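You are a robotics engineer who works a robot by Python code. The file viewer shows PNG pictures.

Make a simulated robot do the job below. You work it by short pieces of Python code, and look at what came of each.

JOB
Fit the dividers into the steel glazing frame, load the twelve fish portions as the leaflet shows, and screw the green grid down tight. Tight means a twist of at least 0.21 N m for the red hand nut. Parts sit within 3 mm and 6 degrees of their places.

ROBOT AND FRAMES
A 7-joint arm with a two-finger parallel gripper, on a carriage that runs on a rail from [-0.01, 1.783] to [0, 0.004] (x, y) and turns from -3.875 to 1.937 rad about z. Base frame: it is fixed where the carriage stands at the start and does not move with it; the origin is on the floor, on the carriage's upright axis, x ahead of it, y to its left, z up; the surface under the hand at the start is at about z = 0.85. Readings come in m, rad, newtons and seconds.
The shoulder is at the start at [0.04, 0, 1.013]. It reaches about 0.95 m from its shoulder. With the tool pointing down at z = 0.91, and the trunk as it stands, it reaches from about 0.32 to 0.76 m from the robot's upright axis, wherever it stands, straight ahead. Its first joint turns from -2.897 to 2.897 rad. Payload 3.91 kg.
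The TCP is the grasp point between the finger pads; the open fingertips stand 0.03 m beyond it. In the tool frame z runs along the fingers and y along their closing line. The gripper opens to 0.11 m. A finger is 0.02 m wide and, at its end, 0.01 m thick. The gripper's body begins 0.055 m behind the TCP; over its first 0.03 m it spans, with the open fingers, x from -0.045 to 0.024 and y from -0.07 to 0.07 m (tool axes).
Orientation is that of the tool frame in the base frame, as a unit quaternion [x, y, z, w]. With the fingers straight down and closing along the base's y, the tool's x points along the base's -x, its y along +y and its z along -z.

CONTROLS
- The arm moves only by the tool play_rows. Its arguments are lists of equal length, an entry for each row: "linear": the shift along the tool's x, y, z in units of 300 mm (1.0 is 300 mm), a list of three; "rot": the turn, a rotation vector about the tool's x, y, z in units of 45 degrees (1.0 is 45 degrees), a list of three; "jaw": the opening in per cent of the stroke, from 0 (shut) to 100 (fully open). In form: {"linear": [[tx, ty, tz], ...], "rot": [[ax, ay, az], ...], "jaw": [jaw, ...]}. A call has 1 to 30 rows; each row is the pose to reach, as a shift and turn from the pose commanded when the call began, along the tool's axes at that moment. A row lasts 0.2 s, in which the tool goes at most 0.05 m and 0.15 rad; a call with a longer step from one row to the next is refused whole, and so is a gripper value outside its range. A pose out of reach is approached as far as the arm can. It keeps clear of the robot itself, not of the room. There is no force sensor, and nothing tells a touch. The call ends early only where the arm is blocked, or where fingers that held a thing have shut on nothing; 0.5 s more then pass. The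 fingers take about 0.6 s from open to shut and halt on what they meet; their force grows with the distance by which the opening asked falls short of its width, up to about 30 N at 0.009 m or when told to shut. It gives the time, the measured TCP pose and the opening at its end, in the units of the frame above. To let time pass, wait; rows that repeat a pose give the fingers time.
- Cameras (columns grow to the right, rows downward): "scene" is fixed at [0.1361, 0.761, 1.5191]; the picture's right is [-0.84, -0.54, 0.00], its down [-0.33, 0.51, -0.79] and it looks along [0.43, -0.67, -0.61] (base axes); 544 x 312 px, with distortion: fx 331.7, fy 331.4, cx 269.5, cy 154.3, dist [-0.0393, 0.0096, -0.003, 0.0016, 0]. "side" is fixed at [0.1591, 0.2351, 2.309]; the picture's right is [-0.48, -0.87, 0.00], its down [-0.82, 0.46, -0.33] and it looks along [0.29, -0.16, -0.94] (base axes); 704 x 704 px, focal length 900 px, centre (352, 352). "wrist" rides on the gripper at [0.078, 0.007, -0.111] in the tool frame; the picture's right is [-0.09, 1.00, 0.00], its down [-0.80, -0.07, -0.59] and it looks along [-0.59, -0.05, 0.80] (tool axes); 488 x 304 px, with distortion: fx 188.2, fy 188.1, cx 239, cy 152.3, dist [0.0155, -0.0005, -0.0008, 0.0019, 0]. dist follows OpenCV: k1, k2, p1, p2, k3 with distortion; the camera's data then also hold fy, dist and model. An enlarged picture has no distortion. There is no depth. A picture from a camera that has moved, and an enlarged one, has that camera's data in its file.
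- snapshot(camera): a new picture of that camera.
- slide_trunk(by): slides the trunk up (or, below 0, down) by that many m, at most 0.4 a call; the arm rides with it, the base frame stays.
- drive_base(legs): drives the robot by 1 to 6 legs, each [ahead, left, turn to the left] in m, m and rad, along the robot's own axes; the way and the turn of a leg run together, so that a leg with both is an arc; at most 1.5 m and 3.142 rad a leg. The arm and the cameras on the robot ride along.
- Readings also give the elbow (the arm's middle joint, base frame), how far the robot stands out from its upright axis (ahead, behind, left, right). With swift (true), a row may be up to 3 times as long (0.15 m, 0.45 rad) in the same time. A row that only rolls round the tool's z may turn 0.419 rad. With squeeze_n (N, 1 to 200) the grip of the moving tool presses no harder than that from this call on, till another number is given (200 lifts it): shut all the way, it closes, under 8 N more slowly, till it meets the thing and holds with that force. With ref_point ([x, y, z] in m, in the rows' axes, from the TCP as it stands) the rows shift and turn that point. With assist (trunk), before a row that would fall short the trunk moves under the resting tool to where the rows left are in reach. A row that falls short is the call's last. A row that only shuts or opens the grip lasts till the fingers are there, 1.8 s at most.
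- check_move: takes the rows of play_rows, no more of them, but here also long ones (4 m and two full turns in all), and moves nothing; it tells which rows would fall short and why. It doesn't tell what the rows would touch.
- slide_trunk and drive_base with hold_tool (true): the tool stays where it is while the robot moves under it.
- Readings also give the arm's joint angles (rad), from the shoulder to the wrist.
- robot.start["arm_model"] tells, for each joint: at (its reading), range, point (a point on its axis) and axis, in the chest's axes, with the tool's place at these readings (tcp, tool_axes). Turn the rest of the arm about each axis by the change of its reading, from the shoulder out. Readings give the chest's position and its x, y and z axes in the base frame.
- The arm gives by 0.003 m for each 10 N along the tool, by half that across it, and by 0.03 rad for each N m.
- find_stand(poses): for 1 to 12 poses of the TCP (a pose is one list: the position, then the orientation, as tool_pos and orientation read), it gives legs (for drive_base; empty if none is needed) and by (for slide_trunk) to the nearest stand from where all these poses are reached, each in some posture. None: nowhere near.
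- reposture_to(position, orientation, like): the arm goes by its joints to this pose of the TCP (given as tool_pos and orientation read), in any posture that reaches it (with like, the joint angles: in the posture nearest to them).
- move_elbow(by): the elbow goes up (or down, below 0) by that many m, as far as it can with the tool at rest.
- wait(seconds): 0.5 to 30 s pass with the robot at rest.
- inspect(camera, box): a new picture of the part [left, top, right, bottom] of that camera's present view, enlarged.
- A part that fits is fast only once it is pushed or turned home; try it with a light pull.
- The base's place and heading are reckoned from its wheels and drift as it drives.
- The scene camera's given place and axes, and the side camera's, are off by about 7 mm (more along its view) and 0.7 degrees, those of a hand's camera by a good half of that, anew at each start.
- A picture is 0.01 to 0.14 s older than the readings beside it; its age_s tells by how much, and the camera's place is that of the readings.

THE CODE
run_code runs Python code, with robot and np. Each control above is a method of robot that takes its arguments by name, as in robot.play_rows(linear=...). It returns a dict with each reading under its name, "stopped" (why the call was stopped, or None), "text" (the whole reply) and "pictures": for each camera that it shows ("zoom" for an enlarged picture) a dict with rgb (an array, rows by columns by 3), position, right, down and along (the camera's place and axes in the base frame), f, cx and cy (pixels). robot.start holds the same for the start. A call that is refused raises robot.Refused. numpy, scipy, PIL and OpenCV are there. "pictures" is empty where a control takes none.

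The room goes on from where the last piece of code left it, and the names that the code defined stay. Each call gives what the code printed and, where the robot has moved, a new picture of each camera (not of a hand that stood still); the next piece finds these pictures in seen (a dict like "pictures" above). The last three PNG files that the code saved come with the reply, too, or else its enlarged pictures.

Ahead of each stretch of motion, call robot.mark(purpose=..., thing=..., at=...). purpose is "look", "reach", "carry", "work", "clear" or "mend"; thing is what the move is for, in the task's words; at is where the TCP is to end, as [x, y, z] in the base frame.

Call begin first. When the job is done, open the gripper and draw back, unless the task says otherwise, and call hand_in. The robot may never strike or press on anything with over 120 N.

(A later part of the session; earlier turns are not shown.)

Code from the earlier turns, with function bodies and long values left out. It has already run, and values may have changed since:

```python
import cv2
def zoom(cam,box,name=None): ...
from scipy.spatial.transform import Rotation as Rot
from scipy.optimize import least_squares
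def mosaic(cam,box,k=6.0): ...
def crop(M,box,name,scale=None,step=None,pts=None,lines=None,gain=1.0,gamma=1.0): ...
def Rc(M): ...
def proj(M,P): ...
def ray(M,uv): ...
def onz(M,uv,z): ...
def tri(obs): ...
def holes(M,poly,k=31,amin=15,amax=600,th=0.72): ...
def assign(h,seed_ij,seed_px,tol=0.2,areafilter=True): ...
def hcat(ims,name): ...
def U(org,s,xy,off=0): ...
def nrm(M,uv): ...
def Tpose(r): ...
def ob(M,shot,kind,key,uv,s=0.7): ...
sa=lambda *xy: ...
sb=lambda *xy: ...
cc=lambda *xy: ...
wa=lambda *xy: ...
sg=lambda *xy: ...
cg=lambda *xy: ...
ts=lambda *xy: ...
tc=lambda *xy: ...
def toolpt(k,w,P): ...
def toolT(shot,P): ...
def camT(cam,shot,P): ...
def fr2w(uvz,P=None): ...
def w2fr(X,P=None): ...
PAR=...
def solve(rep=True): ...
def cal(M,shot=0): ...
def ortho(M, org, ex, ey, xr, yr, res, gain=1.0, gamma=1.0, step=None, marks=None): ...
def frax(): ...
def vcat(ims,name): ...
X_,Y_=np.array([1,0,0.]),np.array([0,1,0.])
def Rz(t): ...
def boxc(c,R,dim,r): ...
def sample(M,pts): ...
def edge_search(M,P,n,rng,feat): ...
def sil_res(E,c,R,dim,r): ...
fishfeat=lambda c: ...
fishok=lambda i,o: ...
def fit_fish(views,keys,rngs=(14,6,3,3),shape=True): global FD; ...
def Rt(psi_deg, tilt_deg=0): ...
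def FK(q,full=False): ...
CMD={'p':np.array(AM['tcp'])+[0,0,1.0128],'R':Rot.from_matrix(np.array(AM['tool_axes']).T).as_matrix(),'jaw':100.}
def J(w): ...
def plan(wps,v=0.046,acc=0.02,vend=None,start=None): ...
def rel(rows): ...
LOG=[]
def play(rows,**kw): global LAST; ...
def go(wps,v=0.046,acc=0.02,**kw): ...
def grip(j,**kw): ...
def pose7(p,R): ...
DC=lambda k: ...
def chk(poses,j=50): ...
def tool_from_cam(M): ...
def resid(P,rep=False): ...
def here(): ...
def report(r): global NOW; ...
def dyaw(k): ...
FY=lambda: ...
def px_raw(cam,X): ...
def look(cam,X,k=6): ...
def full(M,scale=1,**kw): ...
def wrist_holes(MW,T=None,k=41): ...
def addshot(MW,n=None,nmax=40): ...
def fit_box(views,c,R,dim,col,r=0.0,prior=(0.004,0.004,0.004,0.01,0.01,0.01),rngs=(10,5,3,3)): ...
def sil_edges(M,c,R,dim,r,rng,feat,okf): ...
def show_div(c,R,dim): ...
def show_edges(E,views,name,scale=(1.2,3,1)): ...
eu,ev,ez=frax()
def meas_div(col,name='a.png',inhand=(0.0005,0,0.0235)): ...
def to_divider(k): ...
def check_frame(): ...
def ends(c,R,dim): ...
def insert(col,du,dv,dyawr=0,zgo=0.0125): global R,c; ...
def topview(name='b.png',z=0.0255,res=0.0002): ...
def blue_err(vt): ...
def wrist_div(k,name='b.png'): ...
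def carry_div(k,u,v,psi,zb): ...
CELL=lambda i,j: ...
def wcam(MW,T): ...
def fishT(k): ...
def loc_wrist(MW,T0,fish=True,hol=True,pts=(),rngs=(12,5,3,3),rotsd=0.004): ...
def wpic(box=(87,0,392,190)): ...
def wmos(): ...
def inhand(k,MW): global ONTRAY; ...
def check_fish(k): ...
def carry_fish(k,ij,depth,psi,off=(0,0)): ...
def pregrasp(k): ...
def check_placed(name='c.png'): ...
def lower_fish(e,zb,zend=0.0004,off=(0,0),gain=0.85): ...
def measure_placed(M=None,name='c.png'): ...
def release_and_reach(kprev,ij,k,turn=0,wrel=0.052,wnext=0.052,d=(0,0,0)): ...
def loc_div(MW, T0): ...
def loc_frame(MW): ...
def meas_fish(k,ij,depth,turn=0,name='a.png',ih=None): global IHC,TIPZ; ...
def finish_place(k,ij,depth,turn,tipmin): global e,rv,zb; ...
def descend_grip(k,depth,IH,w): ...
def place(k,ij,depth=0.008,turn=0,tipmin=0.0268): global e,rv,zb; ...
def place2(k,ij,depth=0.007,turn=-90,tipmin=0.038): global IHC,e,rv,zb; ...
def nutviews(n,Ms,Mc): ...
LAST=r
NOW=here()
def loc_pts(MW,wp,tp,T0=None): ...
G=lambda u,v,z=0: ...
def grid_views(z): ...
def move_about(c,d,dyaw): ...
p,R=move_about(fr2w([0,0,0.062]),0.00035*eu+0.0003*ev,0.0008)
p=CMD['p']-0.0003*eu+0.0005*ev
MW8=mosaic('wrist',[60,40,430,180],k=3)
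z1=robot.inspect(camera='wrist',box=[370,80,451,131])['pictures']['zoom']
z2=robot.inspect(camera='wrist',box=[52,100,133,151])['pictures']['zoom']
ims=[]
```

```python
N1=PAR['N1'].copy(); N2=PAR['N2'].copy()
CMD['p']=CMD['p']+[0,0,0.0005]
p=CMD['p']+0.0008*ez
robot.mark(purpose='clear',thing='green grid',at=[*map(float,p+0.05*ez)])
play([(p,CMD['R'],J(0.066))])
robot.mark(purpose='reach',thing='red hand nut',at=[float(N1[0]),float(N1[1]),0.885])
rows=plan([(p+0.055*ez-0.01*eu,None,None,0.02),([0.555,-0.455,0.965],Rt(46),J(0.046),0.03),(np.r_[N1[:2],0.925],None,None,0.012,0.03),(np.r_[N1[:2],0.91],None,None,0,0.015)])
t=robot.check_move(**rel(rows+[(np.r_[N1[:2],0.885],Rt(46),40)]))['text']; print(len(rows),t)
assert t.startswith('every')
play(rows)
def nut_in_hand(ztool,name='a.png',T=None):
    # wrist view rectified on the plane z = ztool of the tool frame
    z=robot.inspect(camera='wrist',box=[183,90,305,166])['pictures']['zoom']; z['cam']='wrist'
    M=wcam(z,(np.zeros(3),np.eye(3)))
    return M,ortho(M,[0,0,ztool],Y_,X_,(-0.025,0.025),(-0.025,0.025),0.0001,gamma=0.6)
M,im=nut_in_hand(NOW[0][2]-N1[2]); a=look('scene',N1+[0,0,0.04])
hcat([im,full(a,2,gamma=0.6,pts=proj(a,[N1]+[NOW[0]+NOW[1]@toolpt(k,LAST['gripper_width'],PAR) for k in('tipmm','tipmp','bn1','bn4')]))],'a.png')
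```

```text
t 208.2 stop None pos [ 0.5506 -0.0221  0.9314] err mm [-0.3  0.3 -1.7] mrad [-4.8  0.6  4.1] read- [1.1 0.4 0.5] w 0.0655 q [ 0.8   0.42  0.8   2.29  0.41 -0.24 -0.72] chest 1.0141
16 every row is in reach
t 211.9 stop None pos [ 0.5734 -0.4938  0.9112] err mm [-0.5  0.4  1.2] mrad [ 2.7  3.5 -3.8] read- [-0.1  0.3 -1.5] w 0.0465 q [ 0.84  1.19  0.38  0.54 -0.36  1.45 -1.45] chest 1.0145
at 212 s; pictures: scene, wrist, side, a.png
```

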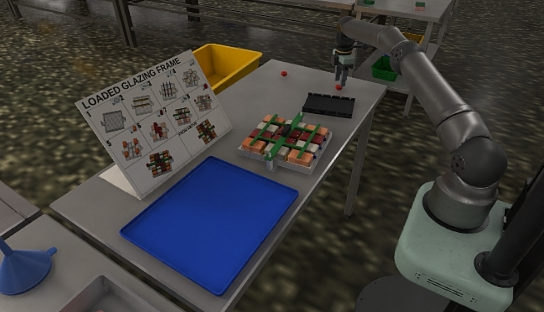

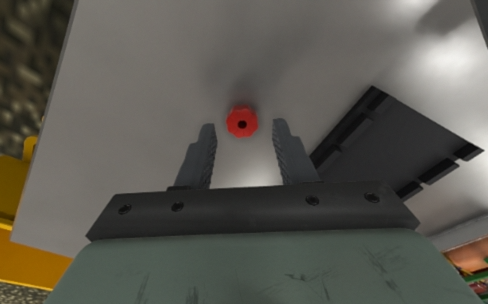

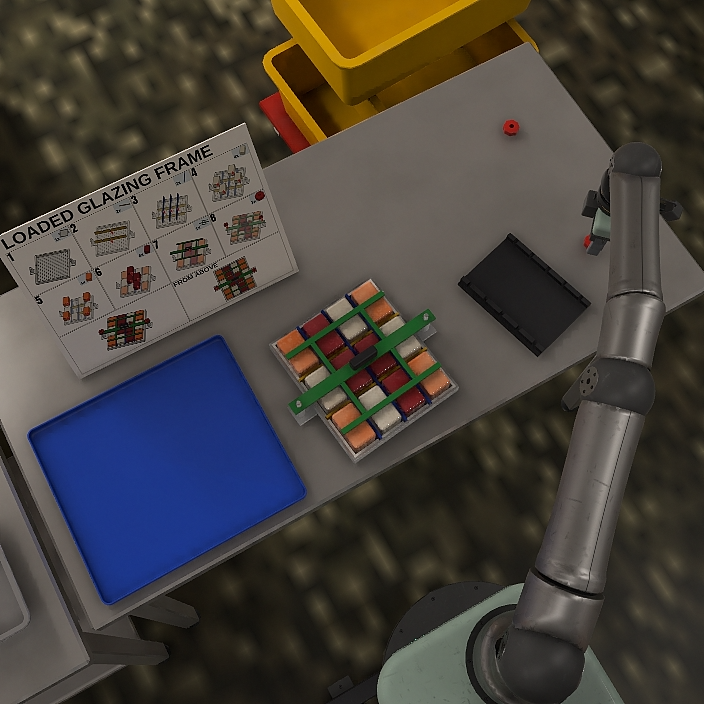

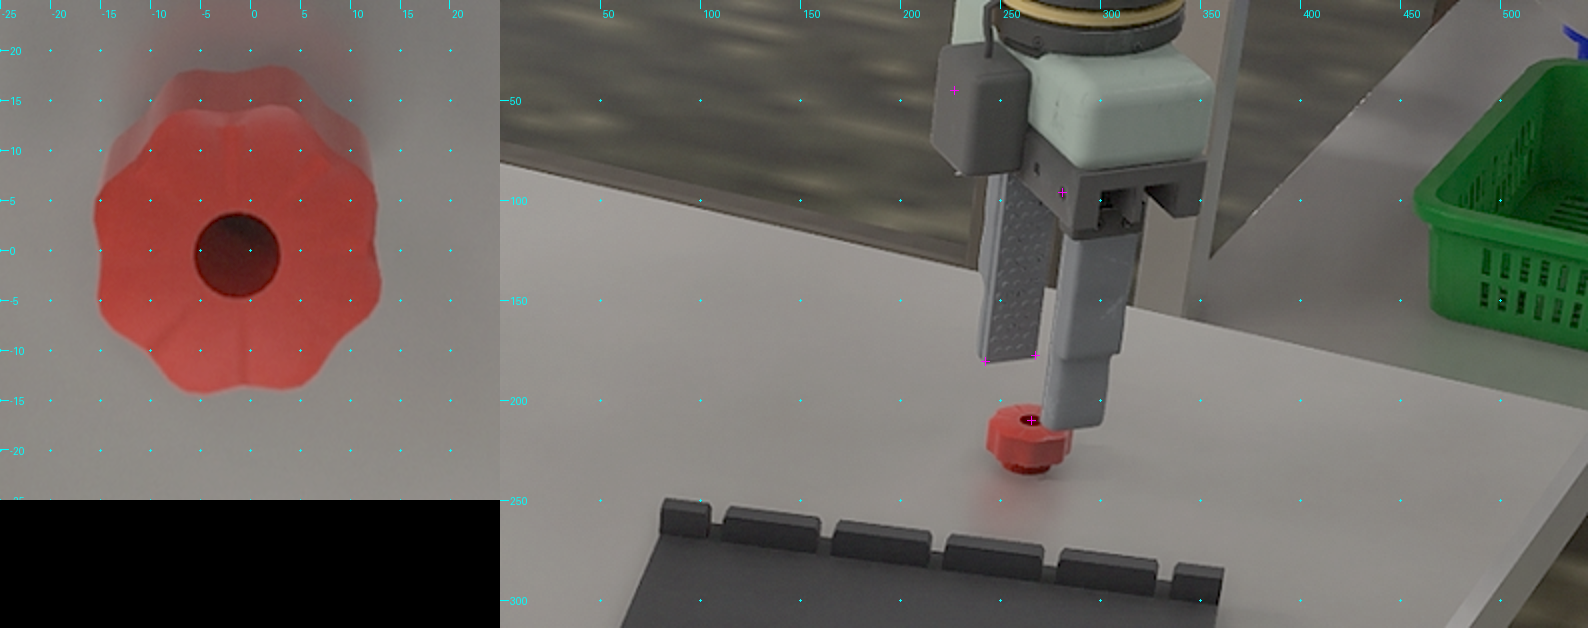

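```python
def hole_xy(M,org,ex,ey,half=0.009):
    a,xs,ys=ortho(M,org,ex,ey,(-half,half),(-half,half),0.00005,step=0)
    g=a[...,0].astype(float); th=0.5*(np.percentile(g,70)+np.percentile(g,8))*1.1
    n,lab,st,c=cv2.connectedComponentsWithStats((g<th).astype(np.uint8))
    i=min(range(1,n),key=lambda i:np.hypot(c[i][0]-len(xs)/2,c[i][1]-len(ys)/2)+1e4*(st[i,4]<8000))
    return np.array([xs[0]+c[i][0]*0.00005,ys[0]-c[i][1]*0.00005]),2*np.sqrt(st[i,4]/np.pi)*0.00005
g=CMD['p']+CMD['R']@[-0.0003,-0.001,0]; g[2]=0.8843
go([(g,None,J(0.042),0,0.01)])
zt=(NOW[0][2]+CMD['p'][2]+0.0007)/2-N1[2]
M,im=nut_in_hand(zt); xy,dia=hole_xy(M,[0,0,zt],X_,Y_); print(zt,xy,dia)
assert np.abs(xy).max()<0.002
play([(CMD['p']+CMD['R']@np.r_[0.8*xy,0],CMD['R'],0)],squeeze_n=20)
M,im2=nut_in_hand(zt); NXY,dia=hole_xy(M,[0,0,zt],X_,Y_); print(NXY,dia)
a=look('scene',N1+[0,0,0.03]); hcat([im,im2,full(a,1.6,gamma=0.6)],'a.png')
```

```text
t 213.0 stop None pos [ 0.576  -0.4951  0.8843] err mm [ 1.1 -0.4 -0. ] mrad [ 2.2  4.1 -4.3] read- [-0.1  1.6 -0.3] w 0.0438 q [ 0.84  1.21  0.38  0.56 -0.36  1.4  -1.44] chest 1.0145
0.01671533486537302 [0.001  0.0007] 0.008693463997545366
t 214.1 stop None pos [ 0.5751 -0.4943  0.8838] err mm [ 1.1  0.6 -0.5] mrad [2.9 4.4 2.6] read- [-1.1 -0.  -0.9] w 0.0269 q [ 0.85  1.21  0.38  0.58 -0.36  1.4  -1.45] chest 1.0145
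[-0.0002 -0.    ] 0.008692182383301938
at 214 s; pictures: scene, wrist, side, a.png
```

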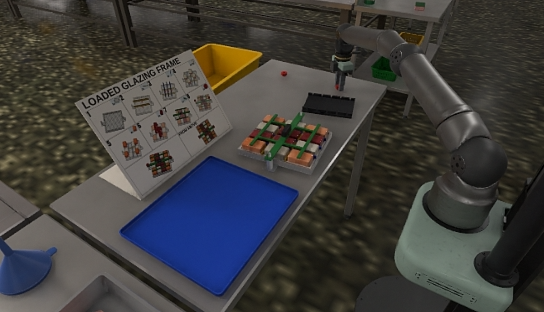

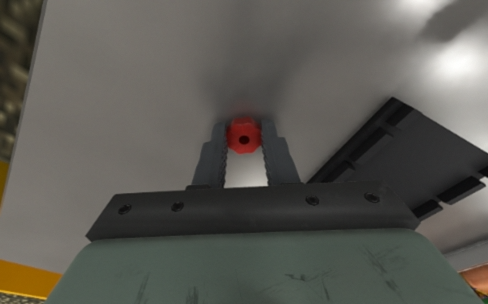

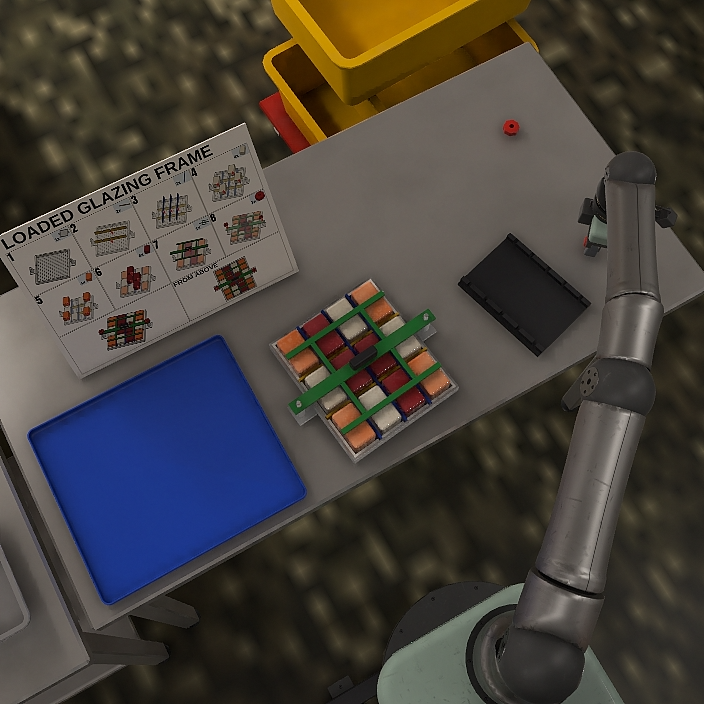

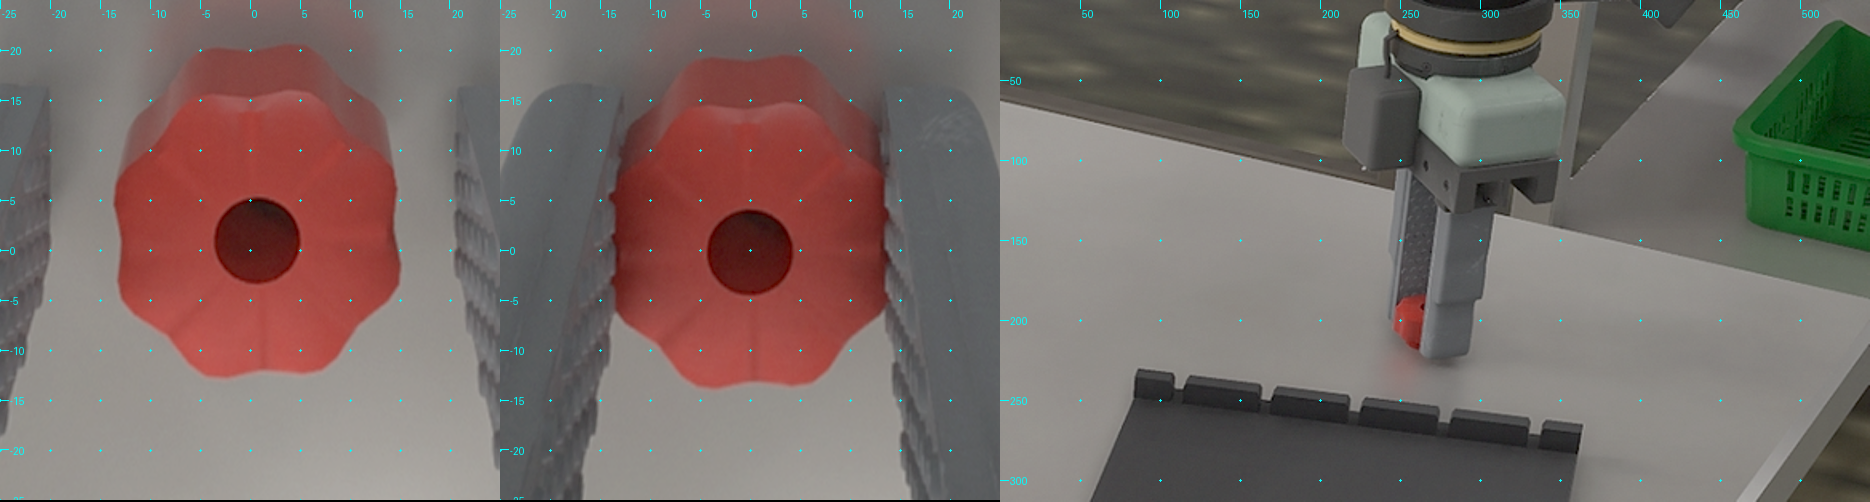

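```python
ZN=0.0163; NH=0.017
SLp=fr2w([0.0,0.1296,0.0555]); SRp=fr2w([0.0,-0.1297,0.0555])
p=CMD['p']; tg=SLp+(0.004+ZN+NH)*ez-[0.0004,0,0]
robot.mark(purpose='carry',thing='red hand nut',at=[*map(float,tg-0.006*ez)])
rows=plan([(p+0.03*ez,None,None,0.015,0.02),([0.545,-0.40,0.985],Rt(65),None,0.04),(np.r_[tg[:2],0.985],Rt(168),None,0.02),(tg,None,None,0,0.012)])
t=robot.check_move(**rel(rows))['text']; print(len(rows),t)
assert t.startswith('every')
r=play(rows); print(r['text'])
def nut_views(St,zb,name='a.png'):
    a=look('scene',St+[0,0,0.01]); s=look('side',St+[0,0,0.01])
    z=robot.inspect(camera='wrist',box=[183,80,305,156])['pictures']['zoom']; z['cam']='wrist'; w=wcam(z,NOW)
    ims=[]
    for M in (a,):
        d=M['position']-St; d[2]=0; d/=np.linalg.norm(d); ims.append(ortho(M,St,np.cross(ez,d),ez,(-0.028,0.028),(-0.025,0.035),0.0001,gamma=0.6))
    ims.append(ortho(s,St+(zb+NH)*ez,X_,Y_,(-0.028,0.028),(-0.03,0.03),0.0001,gamma=0.6))
    ims.append(ortho(w,np.r_[St[:2],PAR['frame'][2]+0.0433],X_,Y_,(-0.035,0.035),(-0.03,0.03),0.0001,gamma=0.6,marks=[[(fr2w([u,v,0])-St)[:2] for u,v in((-.011,-.1437),(.011,-.1437),(.011,.1433),(-.011,.1433),(-.011,-.1437))]]))
    hcat(ims,name); return a,s,w
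a,s,w=nut_views(SLp,0.004); full(a,2.5,gamma=0.6).save('b.png')
```

```text
23 every row is in reach
t 219.2 stop None pos [0.5501 0.1104 0.9494] err mm [ 0.   2.8 -0.9] mrad [-1.3 -0.2  0.3] read- [ 0.2 -0.4 -1.8] w 0.0269 q [ 0.45  0.67  0.95  1.72 -0.61  1.08 -2.24] chest 1.0138
time: 219.2
tool_pos: [0.5503, 0.11, 0.9476]
orientation: [0.994, -0.105, -0.001, 0.001]
gripper_width: 0.0269
joint angles: [0.454, 0.672, 0.948, 1.719, -0.613, 1.077, -2.238]
elbow: [0.2807, -0.0839, 1.2949]
joints allow a turn about the tool's z of: [6.283, -1.047]
trunk travel left (down, up): [-0.459, 0.131]
robot x, y, heading: [0.0007, -0.0009, -0.006]
stands out: [0.651, 0.209, 1.996, 0.209]
chest position: [0.001, -0.0013, 1.0138]
chest axes: [[1.0, -0.003, 0.0001], [0.003, 1.0, 0.0], [-0.0001, 0.0, 1.0]]
at 219 s; pictures: scene, wrist, side, a.png, b.png
```

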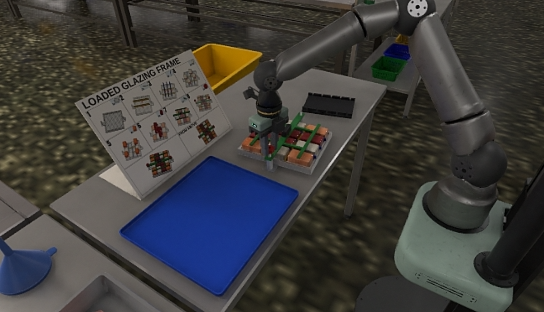

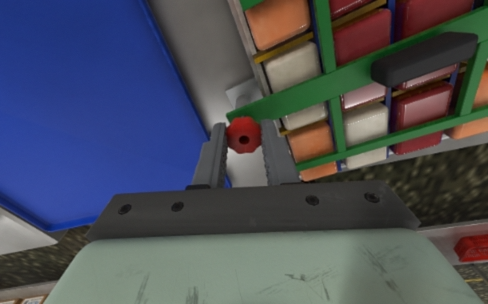

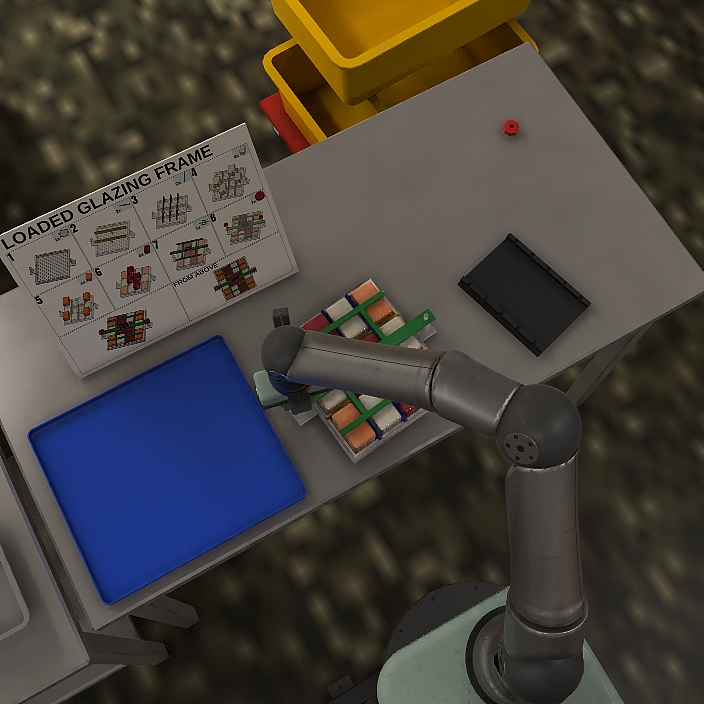

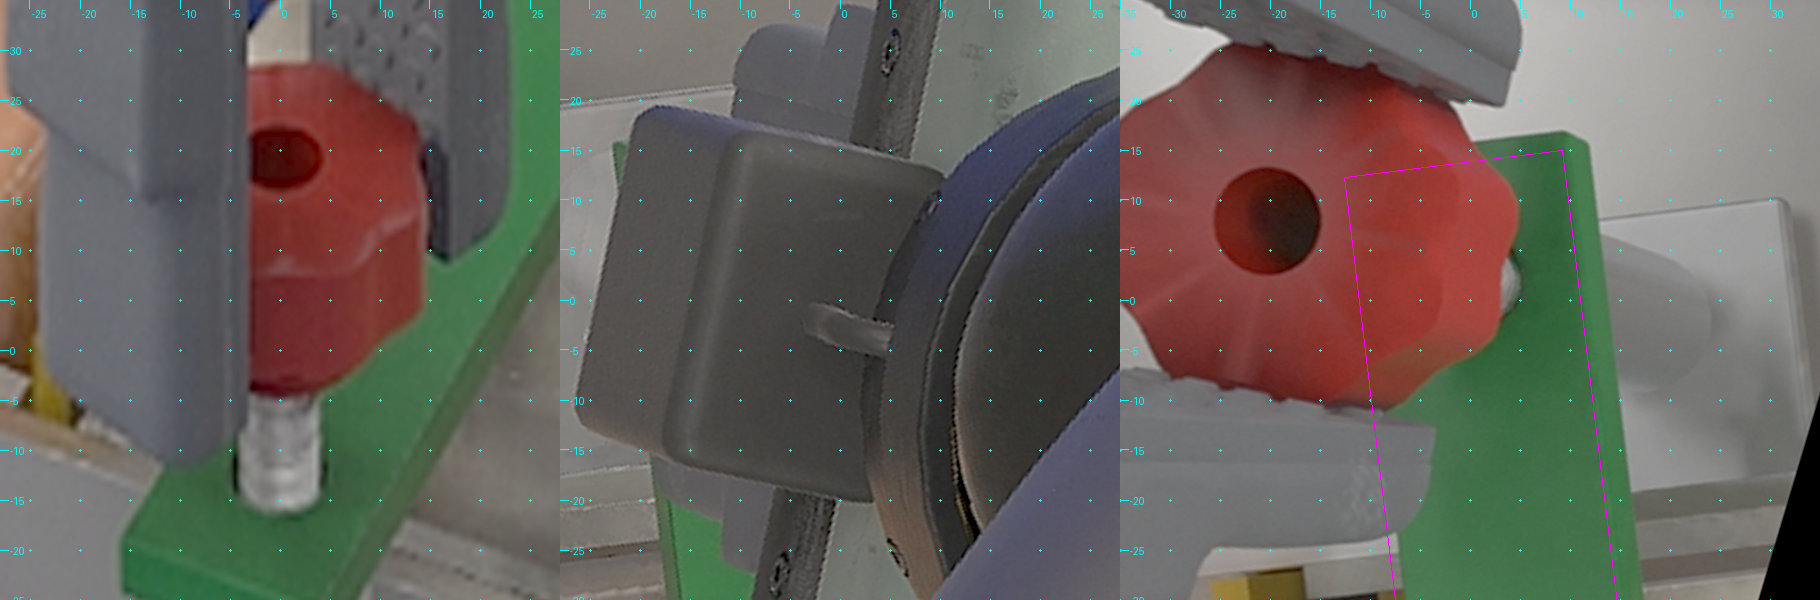

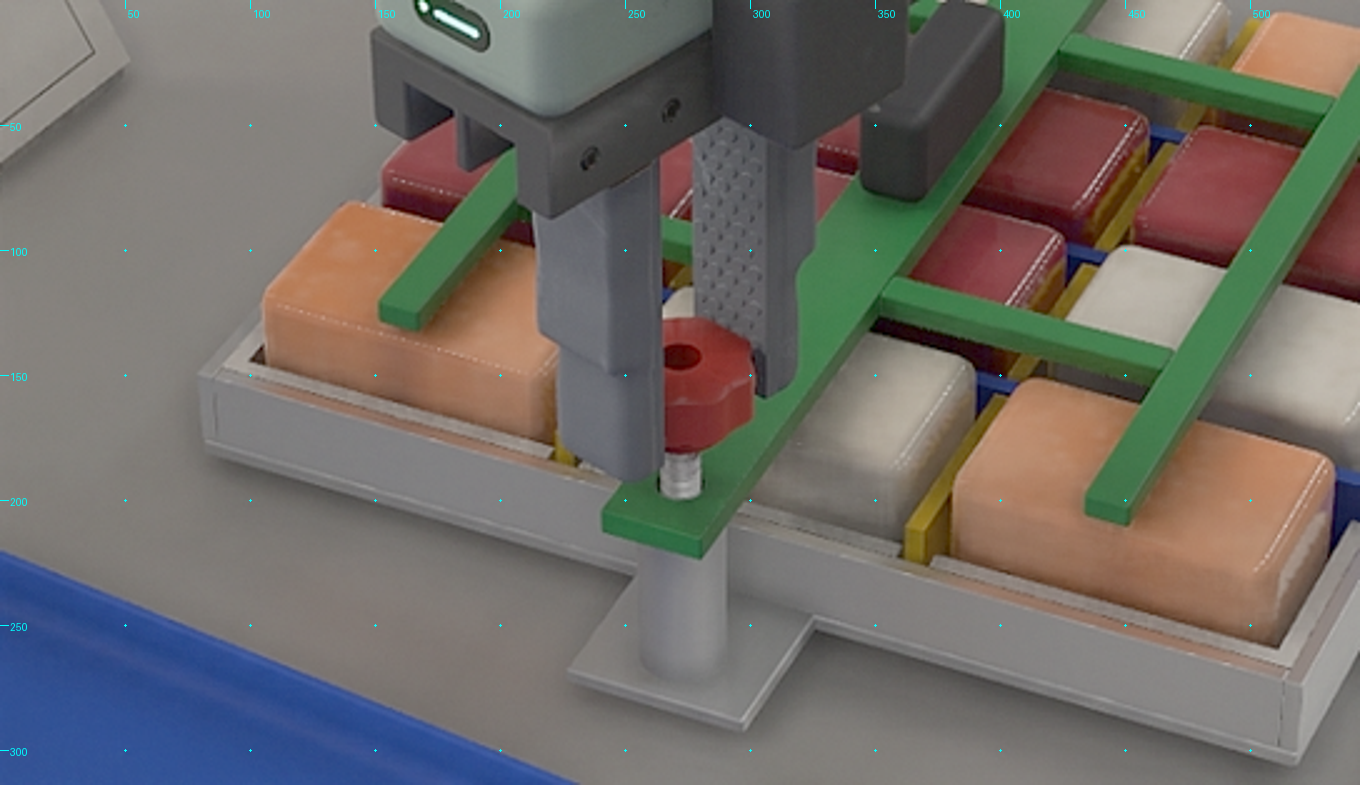

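```python
GT=0.0433; GOFF=np.array([-0.00025,-0.0003])
RECTS=[(-.0109,.0109,-.1436,.1436),(.0743,.0836,-.0996,.0996),(-.0836,-.0743,-.0996,.0996)]+[(a,b,v-.00385,v+.00385) for a,b in((.0109,.0743),(-.0743,-.0109)) for v in(.0509,-.0509)]
gfeat=lambda c:c[...,1]-np.maximum(c[...,0],c[...,2]).clip(0,c[...,1])
def grid_obs(M,rng):
    cf=w2fr(M['position']); obs=[]
    for ri,rc in enumerate(RECTS):
        for ax in (0,1):
            if ri>2 and ax==0: continue
            for sg,a in ((-1,rc[2*ax]),(1,rc[2*ax+1])):
                if sg*(a-cf[ax])<=0: continue
                lo,hi=rc[2-2*ax],rc[3-2*ax]; m=max(6,int((hi-lo)/0.003))
                q=np.zeros((m,3)); q[:,ax]=a; q[:,1-ax]=np.linspace(lo+0.002,hi-0.002,m); q[:,:2]+=GOFF; q[:,2]=GT
                q=q[(fr2w(q)-M['position'])@M['along']>0.04]
                if len(q)<4: continue
                q2=q.copy(); q2[:,ax]+=sg*0.001; P=proj(M,fr2w(q)); t=P[-1]-P[0]; t/=np.linalg.norm(t); n=np.array([t[1],-t[0]]); n*=np.sign(n@(proj(M,fr2w(q2))-P)[len(q)//2])
                E,st=edge_search(M,P,n,rng,gfeat)
                ok=(gfeat(sample(M,E-2.5*n))>20)&(gfeat(sample(M,E+2.5*n))<10)&(E[:,0]>8)&(E[:,1]>8)&(E[:,0]<M['rgb'].shape[1]-8)&(E[:,1]<M['rgb'].shape[0]-8)
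                if ok.sum()>2: obs.append((ax,a+GOFF[ax],sg,E[ok]))
    return obs
def loc_grid(MW=None,tp=(),verbose=True):
    MW=MW or mosaic('wrist',[90,0,390,190],k=3)
    T0=NOW; x=np.zeros(7); T=lambda x:(T0[0]+x[:3],Rot.from_rotvec(x[3:6]).as_matrix()@T0[1])
    for rng in (14,5,3):
        obs=grid_obs(wcam(MW,T(x)),rng)
        def f(x):
            p,R=T(x); M=wcam(MW,(p,R))
            return np.concatenate([x/[0.002,0.002,0.0008,0.0007,0.0007,0.003,0.0001]]+[(w2fr(onz(M,E,PAR['frame'][2]+GT))[:,ax]-a-sg*x[6])/0.0005 for ax,a,sg,E in obs]+[(proj(M_,p+R@X)-uv)/0.5 for M_,X,uv in tp])
        s=least_squares(f,x,loss='soft_l1',f_scale=rng/3,x_scale=1e-3); x=s.x
    if verbose: print('loc_grid n',[len(o[3]) for o in obs],'med',np.median(np.abs(s.fun)).round(2),'shift',(x*1000).round(1),'sd',(np.sqrt(np.diag(np.linalg.inv(s.jac.T@s.jac)))*1000).round(2)[:3],'tp',s.fun[len(s.fun)-2*len(tp):].round(1))
    return T(x)
T=loc_grid(); print((T[0]+T[1]@np.r_[NXY,ZN+NH]-SLp)*1000)
T=loc_grid(tp=[(a,np.r_[NXY,ZN],U((0,0),2.5,(681,355.5))),(a,toolpt('bn4',0,PAR),U((0,0),2.5,(589.5,158))),(a,toolpt('bn3',0,PAR),U((0,0),2.5,(671,111)))]); d=T[0]+T[1]@np.r_[NXY,ZN+NH]-SLp; print(d*1000,(T[0]-CMD['p'])*1000)
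print('stud',(PAR['SL']-SLp)*1000)
for M in (a,look('side',fr2w([0,-0.05,0.04]))):
    print([(ax,round(a_*1000,1),round(float(np.median(w2fr(onz(M,E,PAR['frame'][2]+GT))[:,ax]-a_))*1000,2)) for ax,a_,sg,E in grid_obs(M,4)])
```

```text
loc_grid n [26, 3, 30, 14, 20] med 0.19 shift [-0.4 -2.1  1.   0.1  0.1  0.4  0. ] sd [0.23 0.15 0.3 ] tp []
[-0.9243  0.7384  4.1905]
loc_grid n [25, 3, 30, 14, 19] med 0.18 shift [-0.4 -2.1  0.7 -0.6  0.7 -0.4 -0.1] sd [0.11 0.13 0.2 ] tp [ 0.1 -1.7  0.7 -0.1  0.7 -1.2]
[-0.9333  0.7784  3.8598] [-0.369   0.7801 -0.1402]
stud [-0.0866 -0.0068  0.0575]
[(0, np.float64(10.6), -0.22), (0, np.float64(83.4), -0.08), (0, np.float64(-74.6), 0.16), (1, np.float64(46.8), 0.91), (1, np.float64(46.8), 0.73), (1, np.float64(-55.0), 0.53)]
[(0, np.float64(10.6), 0.34), (1, np.float64(-143.9), 0.38), (0, np.float64(83.4), 0.31), (1, np.float64(-99.9), 0.41), (0, np.float64(-74.6), 0.57), (1, np.float64(-55.0), 0.51), (1, np.float64(46.8), 0.49)]
at 219 s; pictures: 867_zoom.png, 868_zoom.png, 869_zoom.png
```

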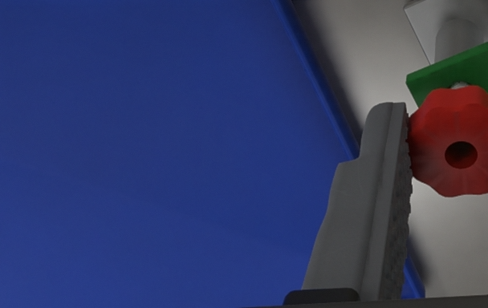

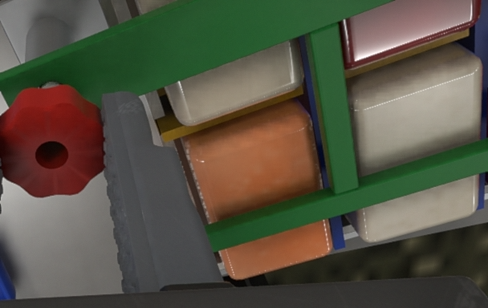

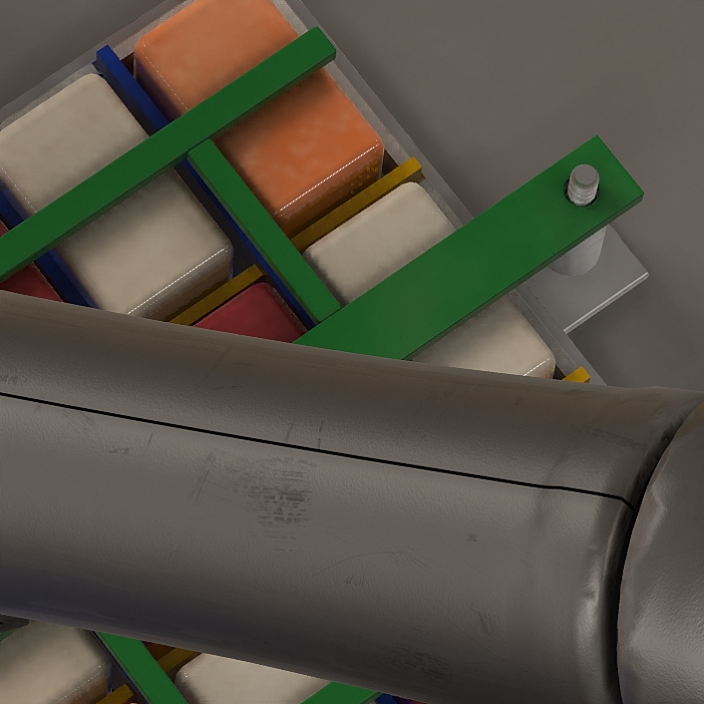

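```python
GOFF=np.array([-0.00015,0.00025]); GT=0.0432
go([(CMD['p']+[0.00065,-0.0011,-0.0033],None,None,0,0.002)])
def nut_state(St,name='a.png'):
    T=loc_grid(); d=T[0]+T[1]@np.r_[NXY,ZN+NH]-St
    M,im=nut_in_hand(ZN); xy,dia=hole_xy(M,[0,0,ZN],X_,Y_)
    print('nut bottom - stud tip mm',(d*1000).round(2),'tool-CMD',((T[0]-CMD['p'])*1000).round(2),'in hand',(xy*1000).round(2))
    a=look('scene',St+[0,0,0.01]); dd=a['position']-St; dd[2]=0; dd/=np.linalg.norm(dd)
    hcat([ortho(a,St,np.cross(ez,dd),ez,(-0.028,0.028),(-0.025,0.025),0.0001,gamma=0.6),im,full(a,1.5,gamma=0.6)],name)
    return d,T
d,T=nut_state(SLp)
```

```text
t 220.0 stop None pos [0.5516 0.1065 0.947 ] err mm [0.9 0.  0.1] mrad [ 0.7 -0.6  0.8] read- [-0.8 -0.3 -0.8] w 0.0269 q [ 0.46  0.68  0.94  1.72 -0.62  1.07 -2.24] chest 1.0138
loc_grid n [24, 6, 6, 30, 15, 19] med 0.17 shift [-0.5  0.   0.6  0.1  0.1 -0.4  0.1] sd [0.19 0.13 0.22] tp []
nut bottom - stud tip mm [ 0.54 -0.97  1.41] tool-CMD [0.42 0.04 0.71] in hand [ 0.16 -0.06]
at 220 s; pictures: scene, wrist, side, a.png
```

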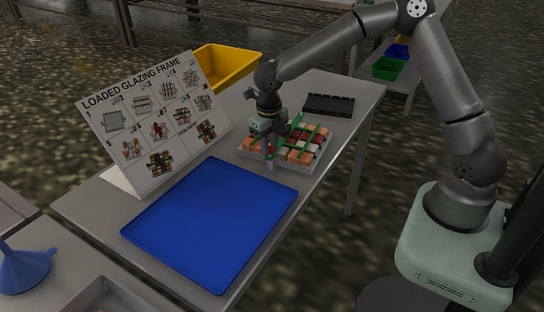

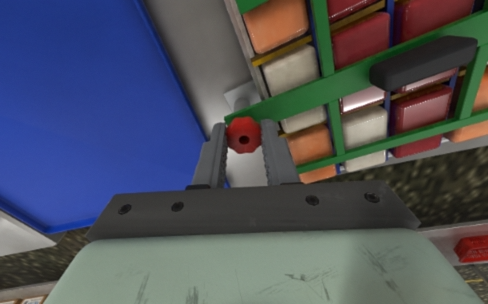

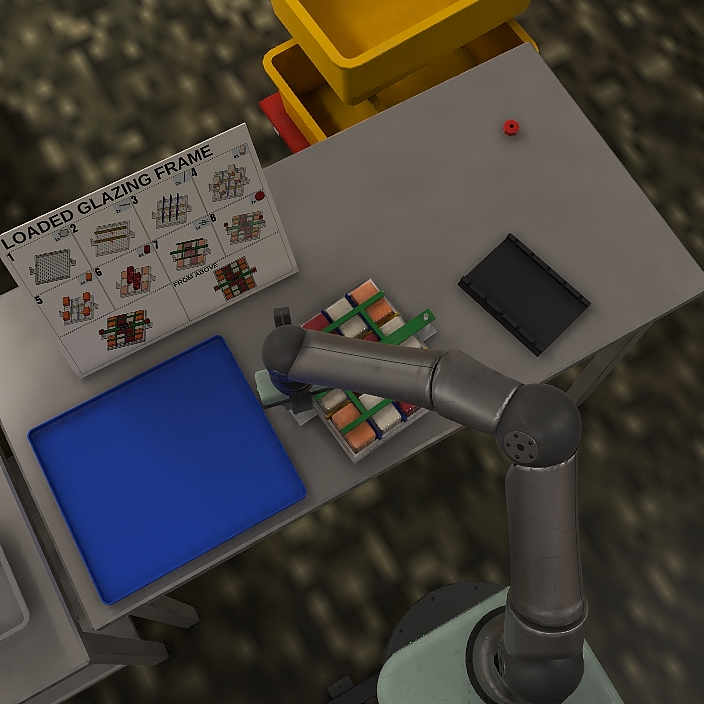

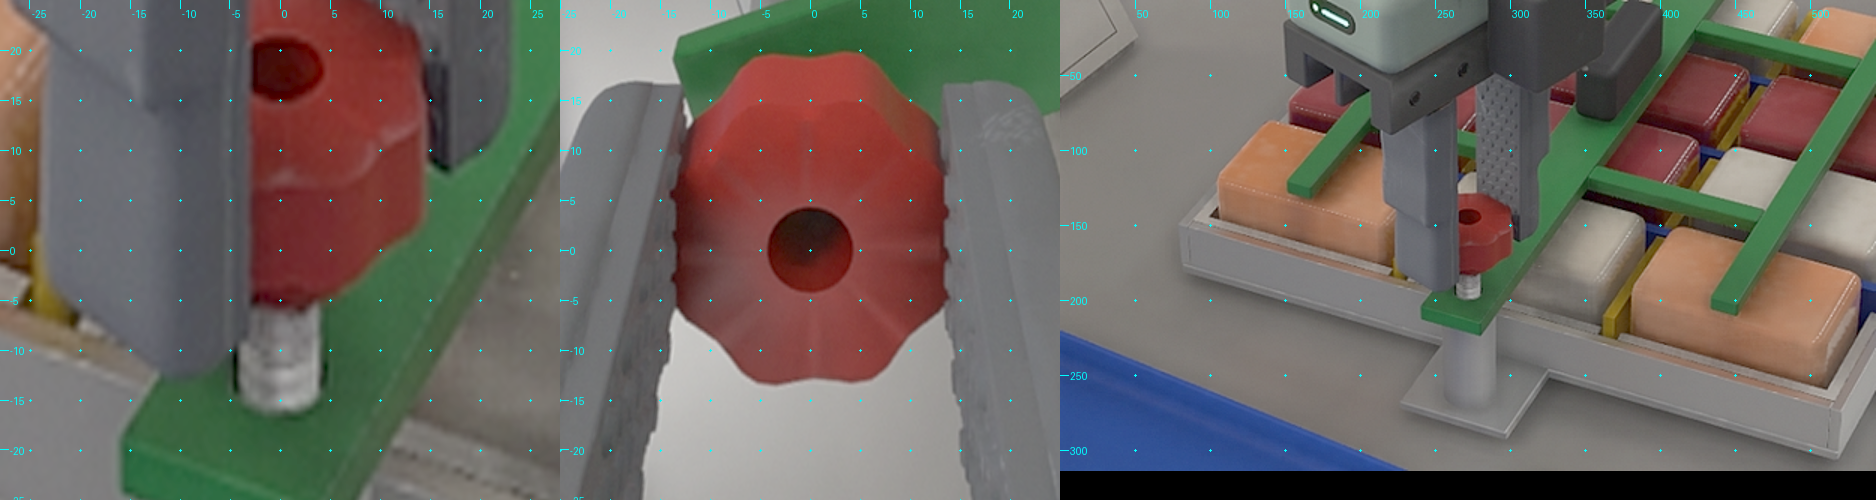

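```python
NXY=np.array([0.0,0.0]); ZN=0.0166; NH=0.0168
p=CMD['p']+[-0.0003,0.0005,0]
go([(p-0.0006*ez,None,None,0.0003,0.0015),(p-0.0048*ez,None,None,0,0.0015)])
d,T=nut_state(SLp)
```

```text
t 221.2 stop None pos [0.5518 0.1079 0.9421] err mm [1.3 0.9 0. ] mrad [-2.5  1.1 -1.1] read- [ 0.3  0.1 -1.7] w 0.0269 q [ 0.45  0.68  0.94  1.72 -0.62  1.06 -2.23] chest 1.0138
loc_grid n [24, 5, 29, 15, 19] med 0.16 shift [-0.9 -0.3  0.6  0.2 -0.   1.5 -0. ] sd [0.2  0.17 0.24] tp []
nut bottom - stud tip mm [ 0.37 -0.11 -3.6 ] tool-CMD [0.46 0.57 0.59] in hand [-0.03 -0.07]
at 221 s; pictures: scene, wrist, side, a.png
```

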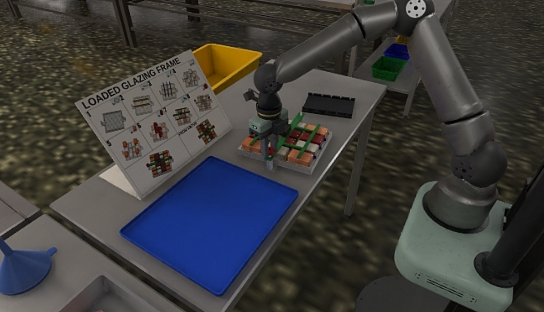

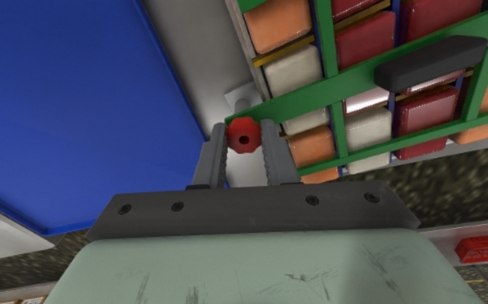

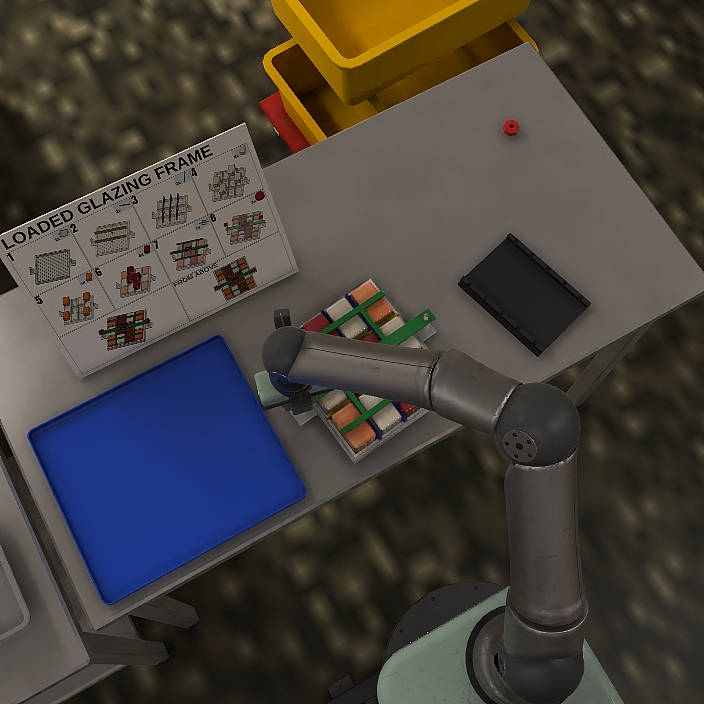

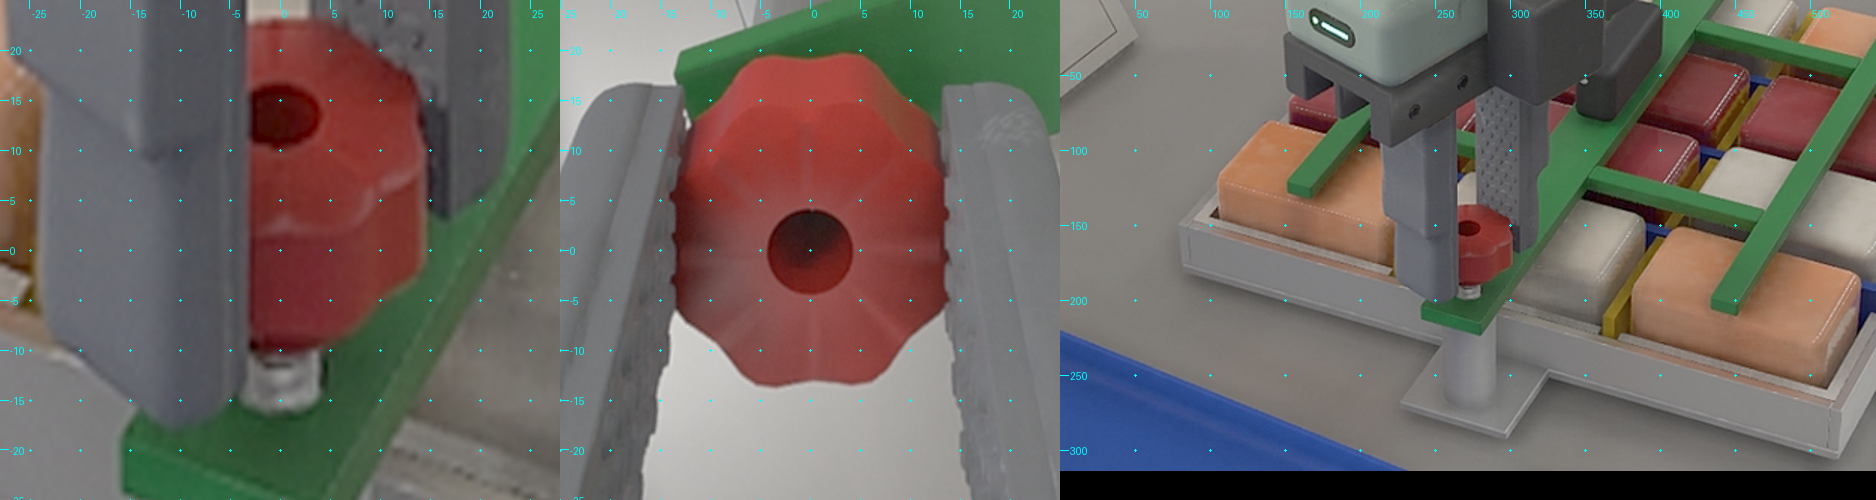

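```python
robot.mark(purpose='work',thing='red hand nut',at=[*map(float,SLp+(ZN+NH-0.0123)*ez)])
go([(CMD['p']+[-0.0001,0,-0.004],None,None,0,0.0015)])
d,T=nut_state(SLp)
```

```text
t 222.0 stop None pos [0.5518 0.1071 0.9396] err mm [1.4 0.1 1.5] mrad [ 1.9 -0.2  1.1] read- [-0.7  1.9 -1.7] w 0.0269 q [ 0.45  0.68  0.94  1.73 -0.62  1.05 -2.23] chest 1.0138
loc_grid n [25, 5, 28, 15, 19] med 0.13 shift [-1.3  0.7  0.6  0.1  0.   0.1 -0. ] sd [0.19 0.17 0.23] tp []
nut bottom - stud tip mm [-0.    0.35 -6.11] tool-CMD [0.14 0.88 2.09] in hand [ 0.06 -0.11]
at 222 s; pictures: scene, wrist, side, a.png
```

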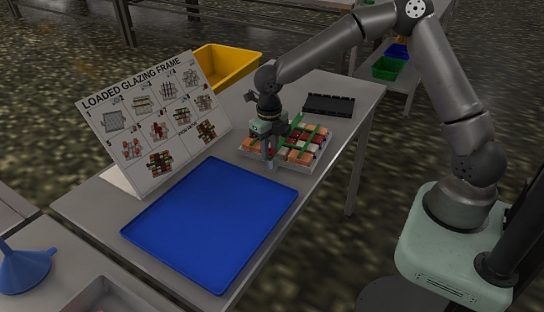

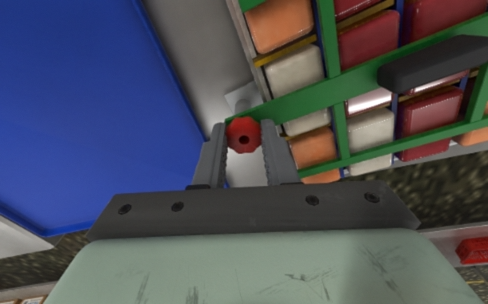

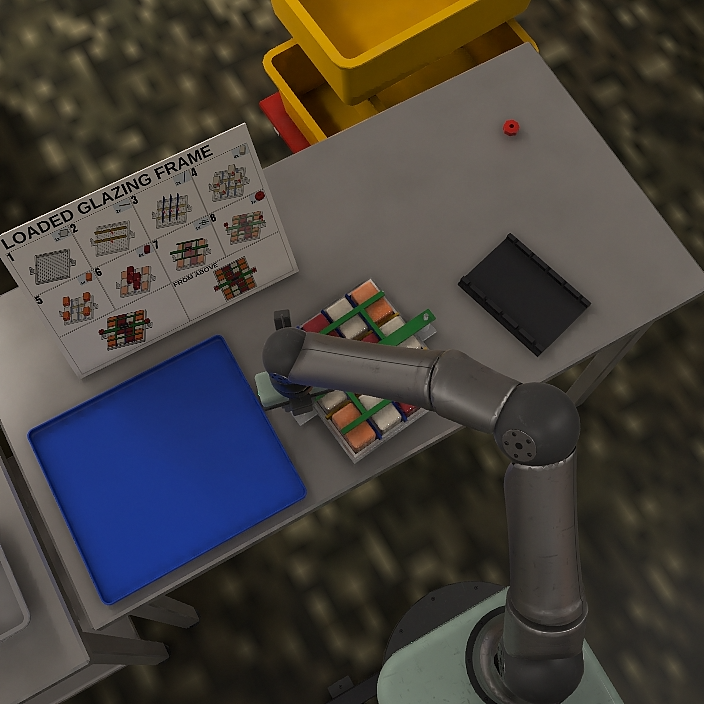

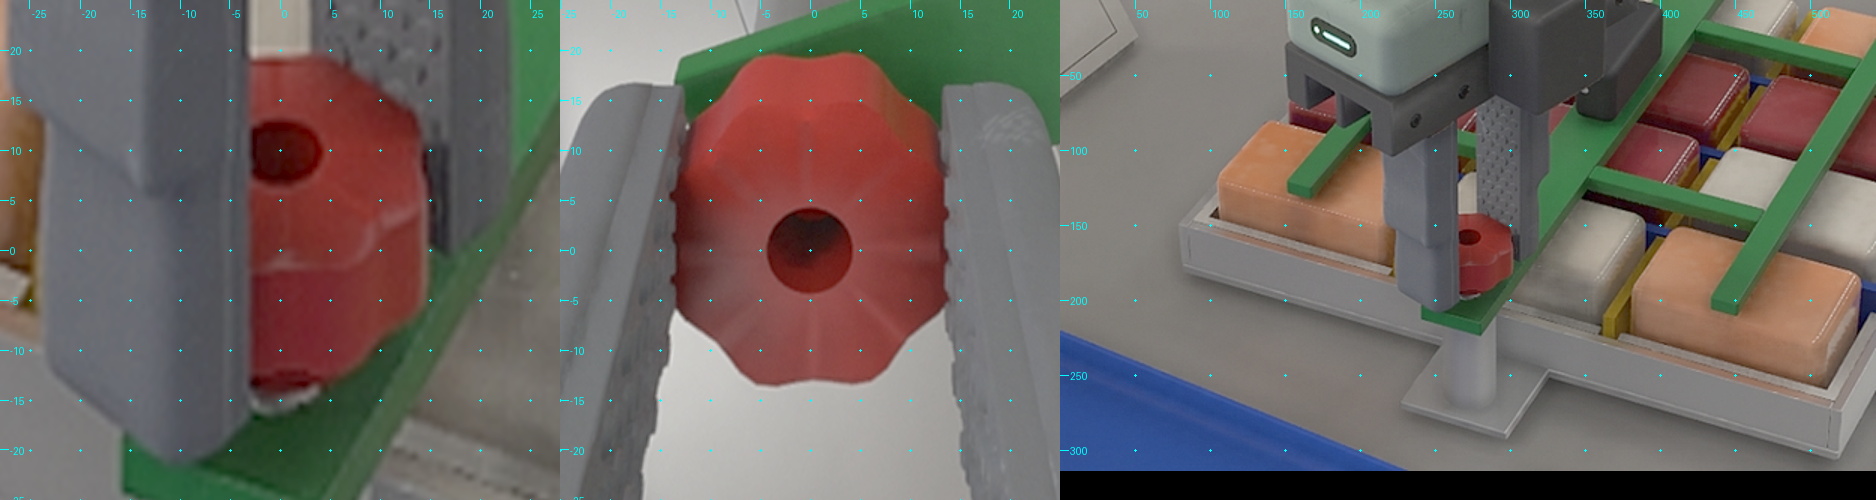

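```python
def roll_rows(ang,d=(0,0,0),step=0.38,jaw=None,acc=0.16):
    a=abs(ang); n=1
    while True:
        v=np.minimum(step,np.minimum(acc*np.arange(1,n+1),acc*np.arange(n,0,-1)))
        if v.sum()>=a: break
        n+=1
    f=np.cumsum(v)/v.sum(); j=CMD['jaw'] if jaw is None else jaw; dl=CMD['R'].T@np.array(d,float)
    return dict(linear=[(dl*x/0.3).tolist() for x in f],rot=[[0,0,float(ang*x/(np.pi/4))] for x in f],jaw=[j]*n)
def roll(ang,d=(0,0,0),step=0.38,jaw=None,acc=0.16,**kw):
    global LAST
    A=roll_rows(ang,d,step,jaw,acc); r=robot.play_rows(**A,**kw); LAST=r
    CMD.update(p=CMD['p']+d,R=CMD['R']@Rz(ang),jaw=A['jaw'][-1]); LOG.append((dict(CMD),{k:v for k,v in r.items() if k!='pictures'})); report(r)
    if r['stopped']: print(r['text']); raise RuntimeError('stopped')
    return r
t=robot.check_move(**roll_rows(5.0,(0,0,-0.0018),0.3))['text']; print(t)
assert t.startswith('every')
roll(5.0,(0,0,-0.0018),0.3)
d,T=nut_state(SLp)
```

```text
every row is in reach
t 226.0 stop None pos [0.5505 0.1088 0.9391] err mm [0.2 1.8 2.8] mrad [1.7 1.  2.6] read- [ 1.1 -1.3 -2. ] w 0.0269 q [-0.36  0.5  -0.2   1.73  0.12  0.92  2.18] chest 1.0138
loc_grid n [7, 31, 21] med 0.13 shift [-0.1 -0.9 -0.2  0.   0.  -0.3  0. ] sd [0.16 0.42 0.42] tp []
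nut bottom - stud tip mm [-0.13  0.33 -7.42] tool-CMD [0.05 0.87 2.58] in hand [-0.   -0.02]
at 226 s; pictures: scene, wrist, side, a.png
```

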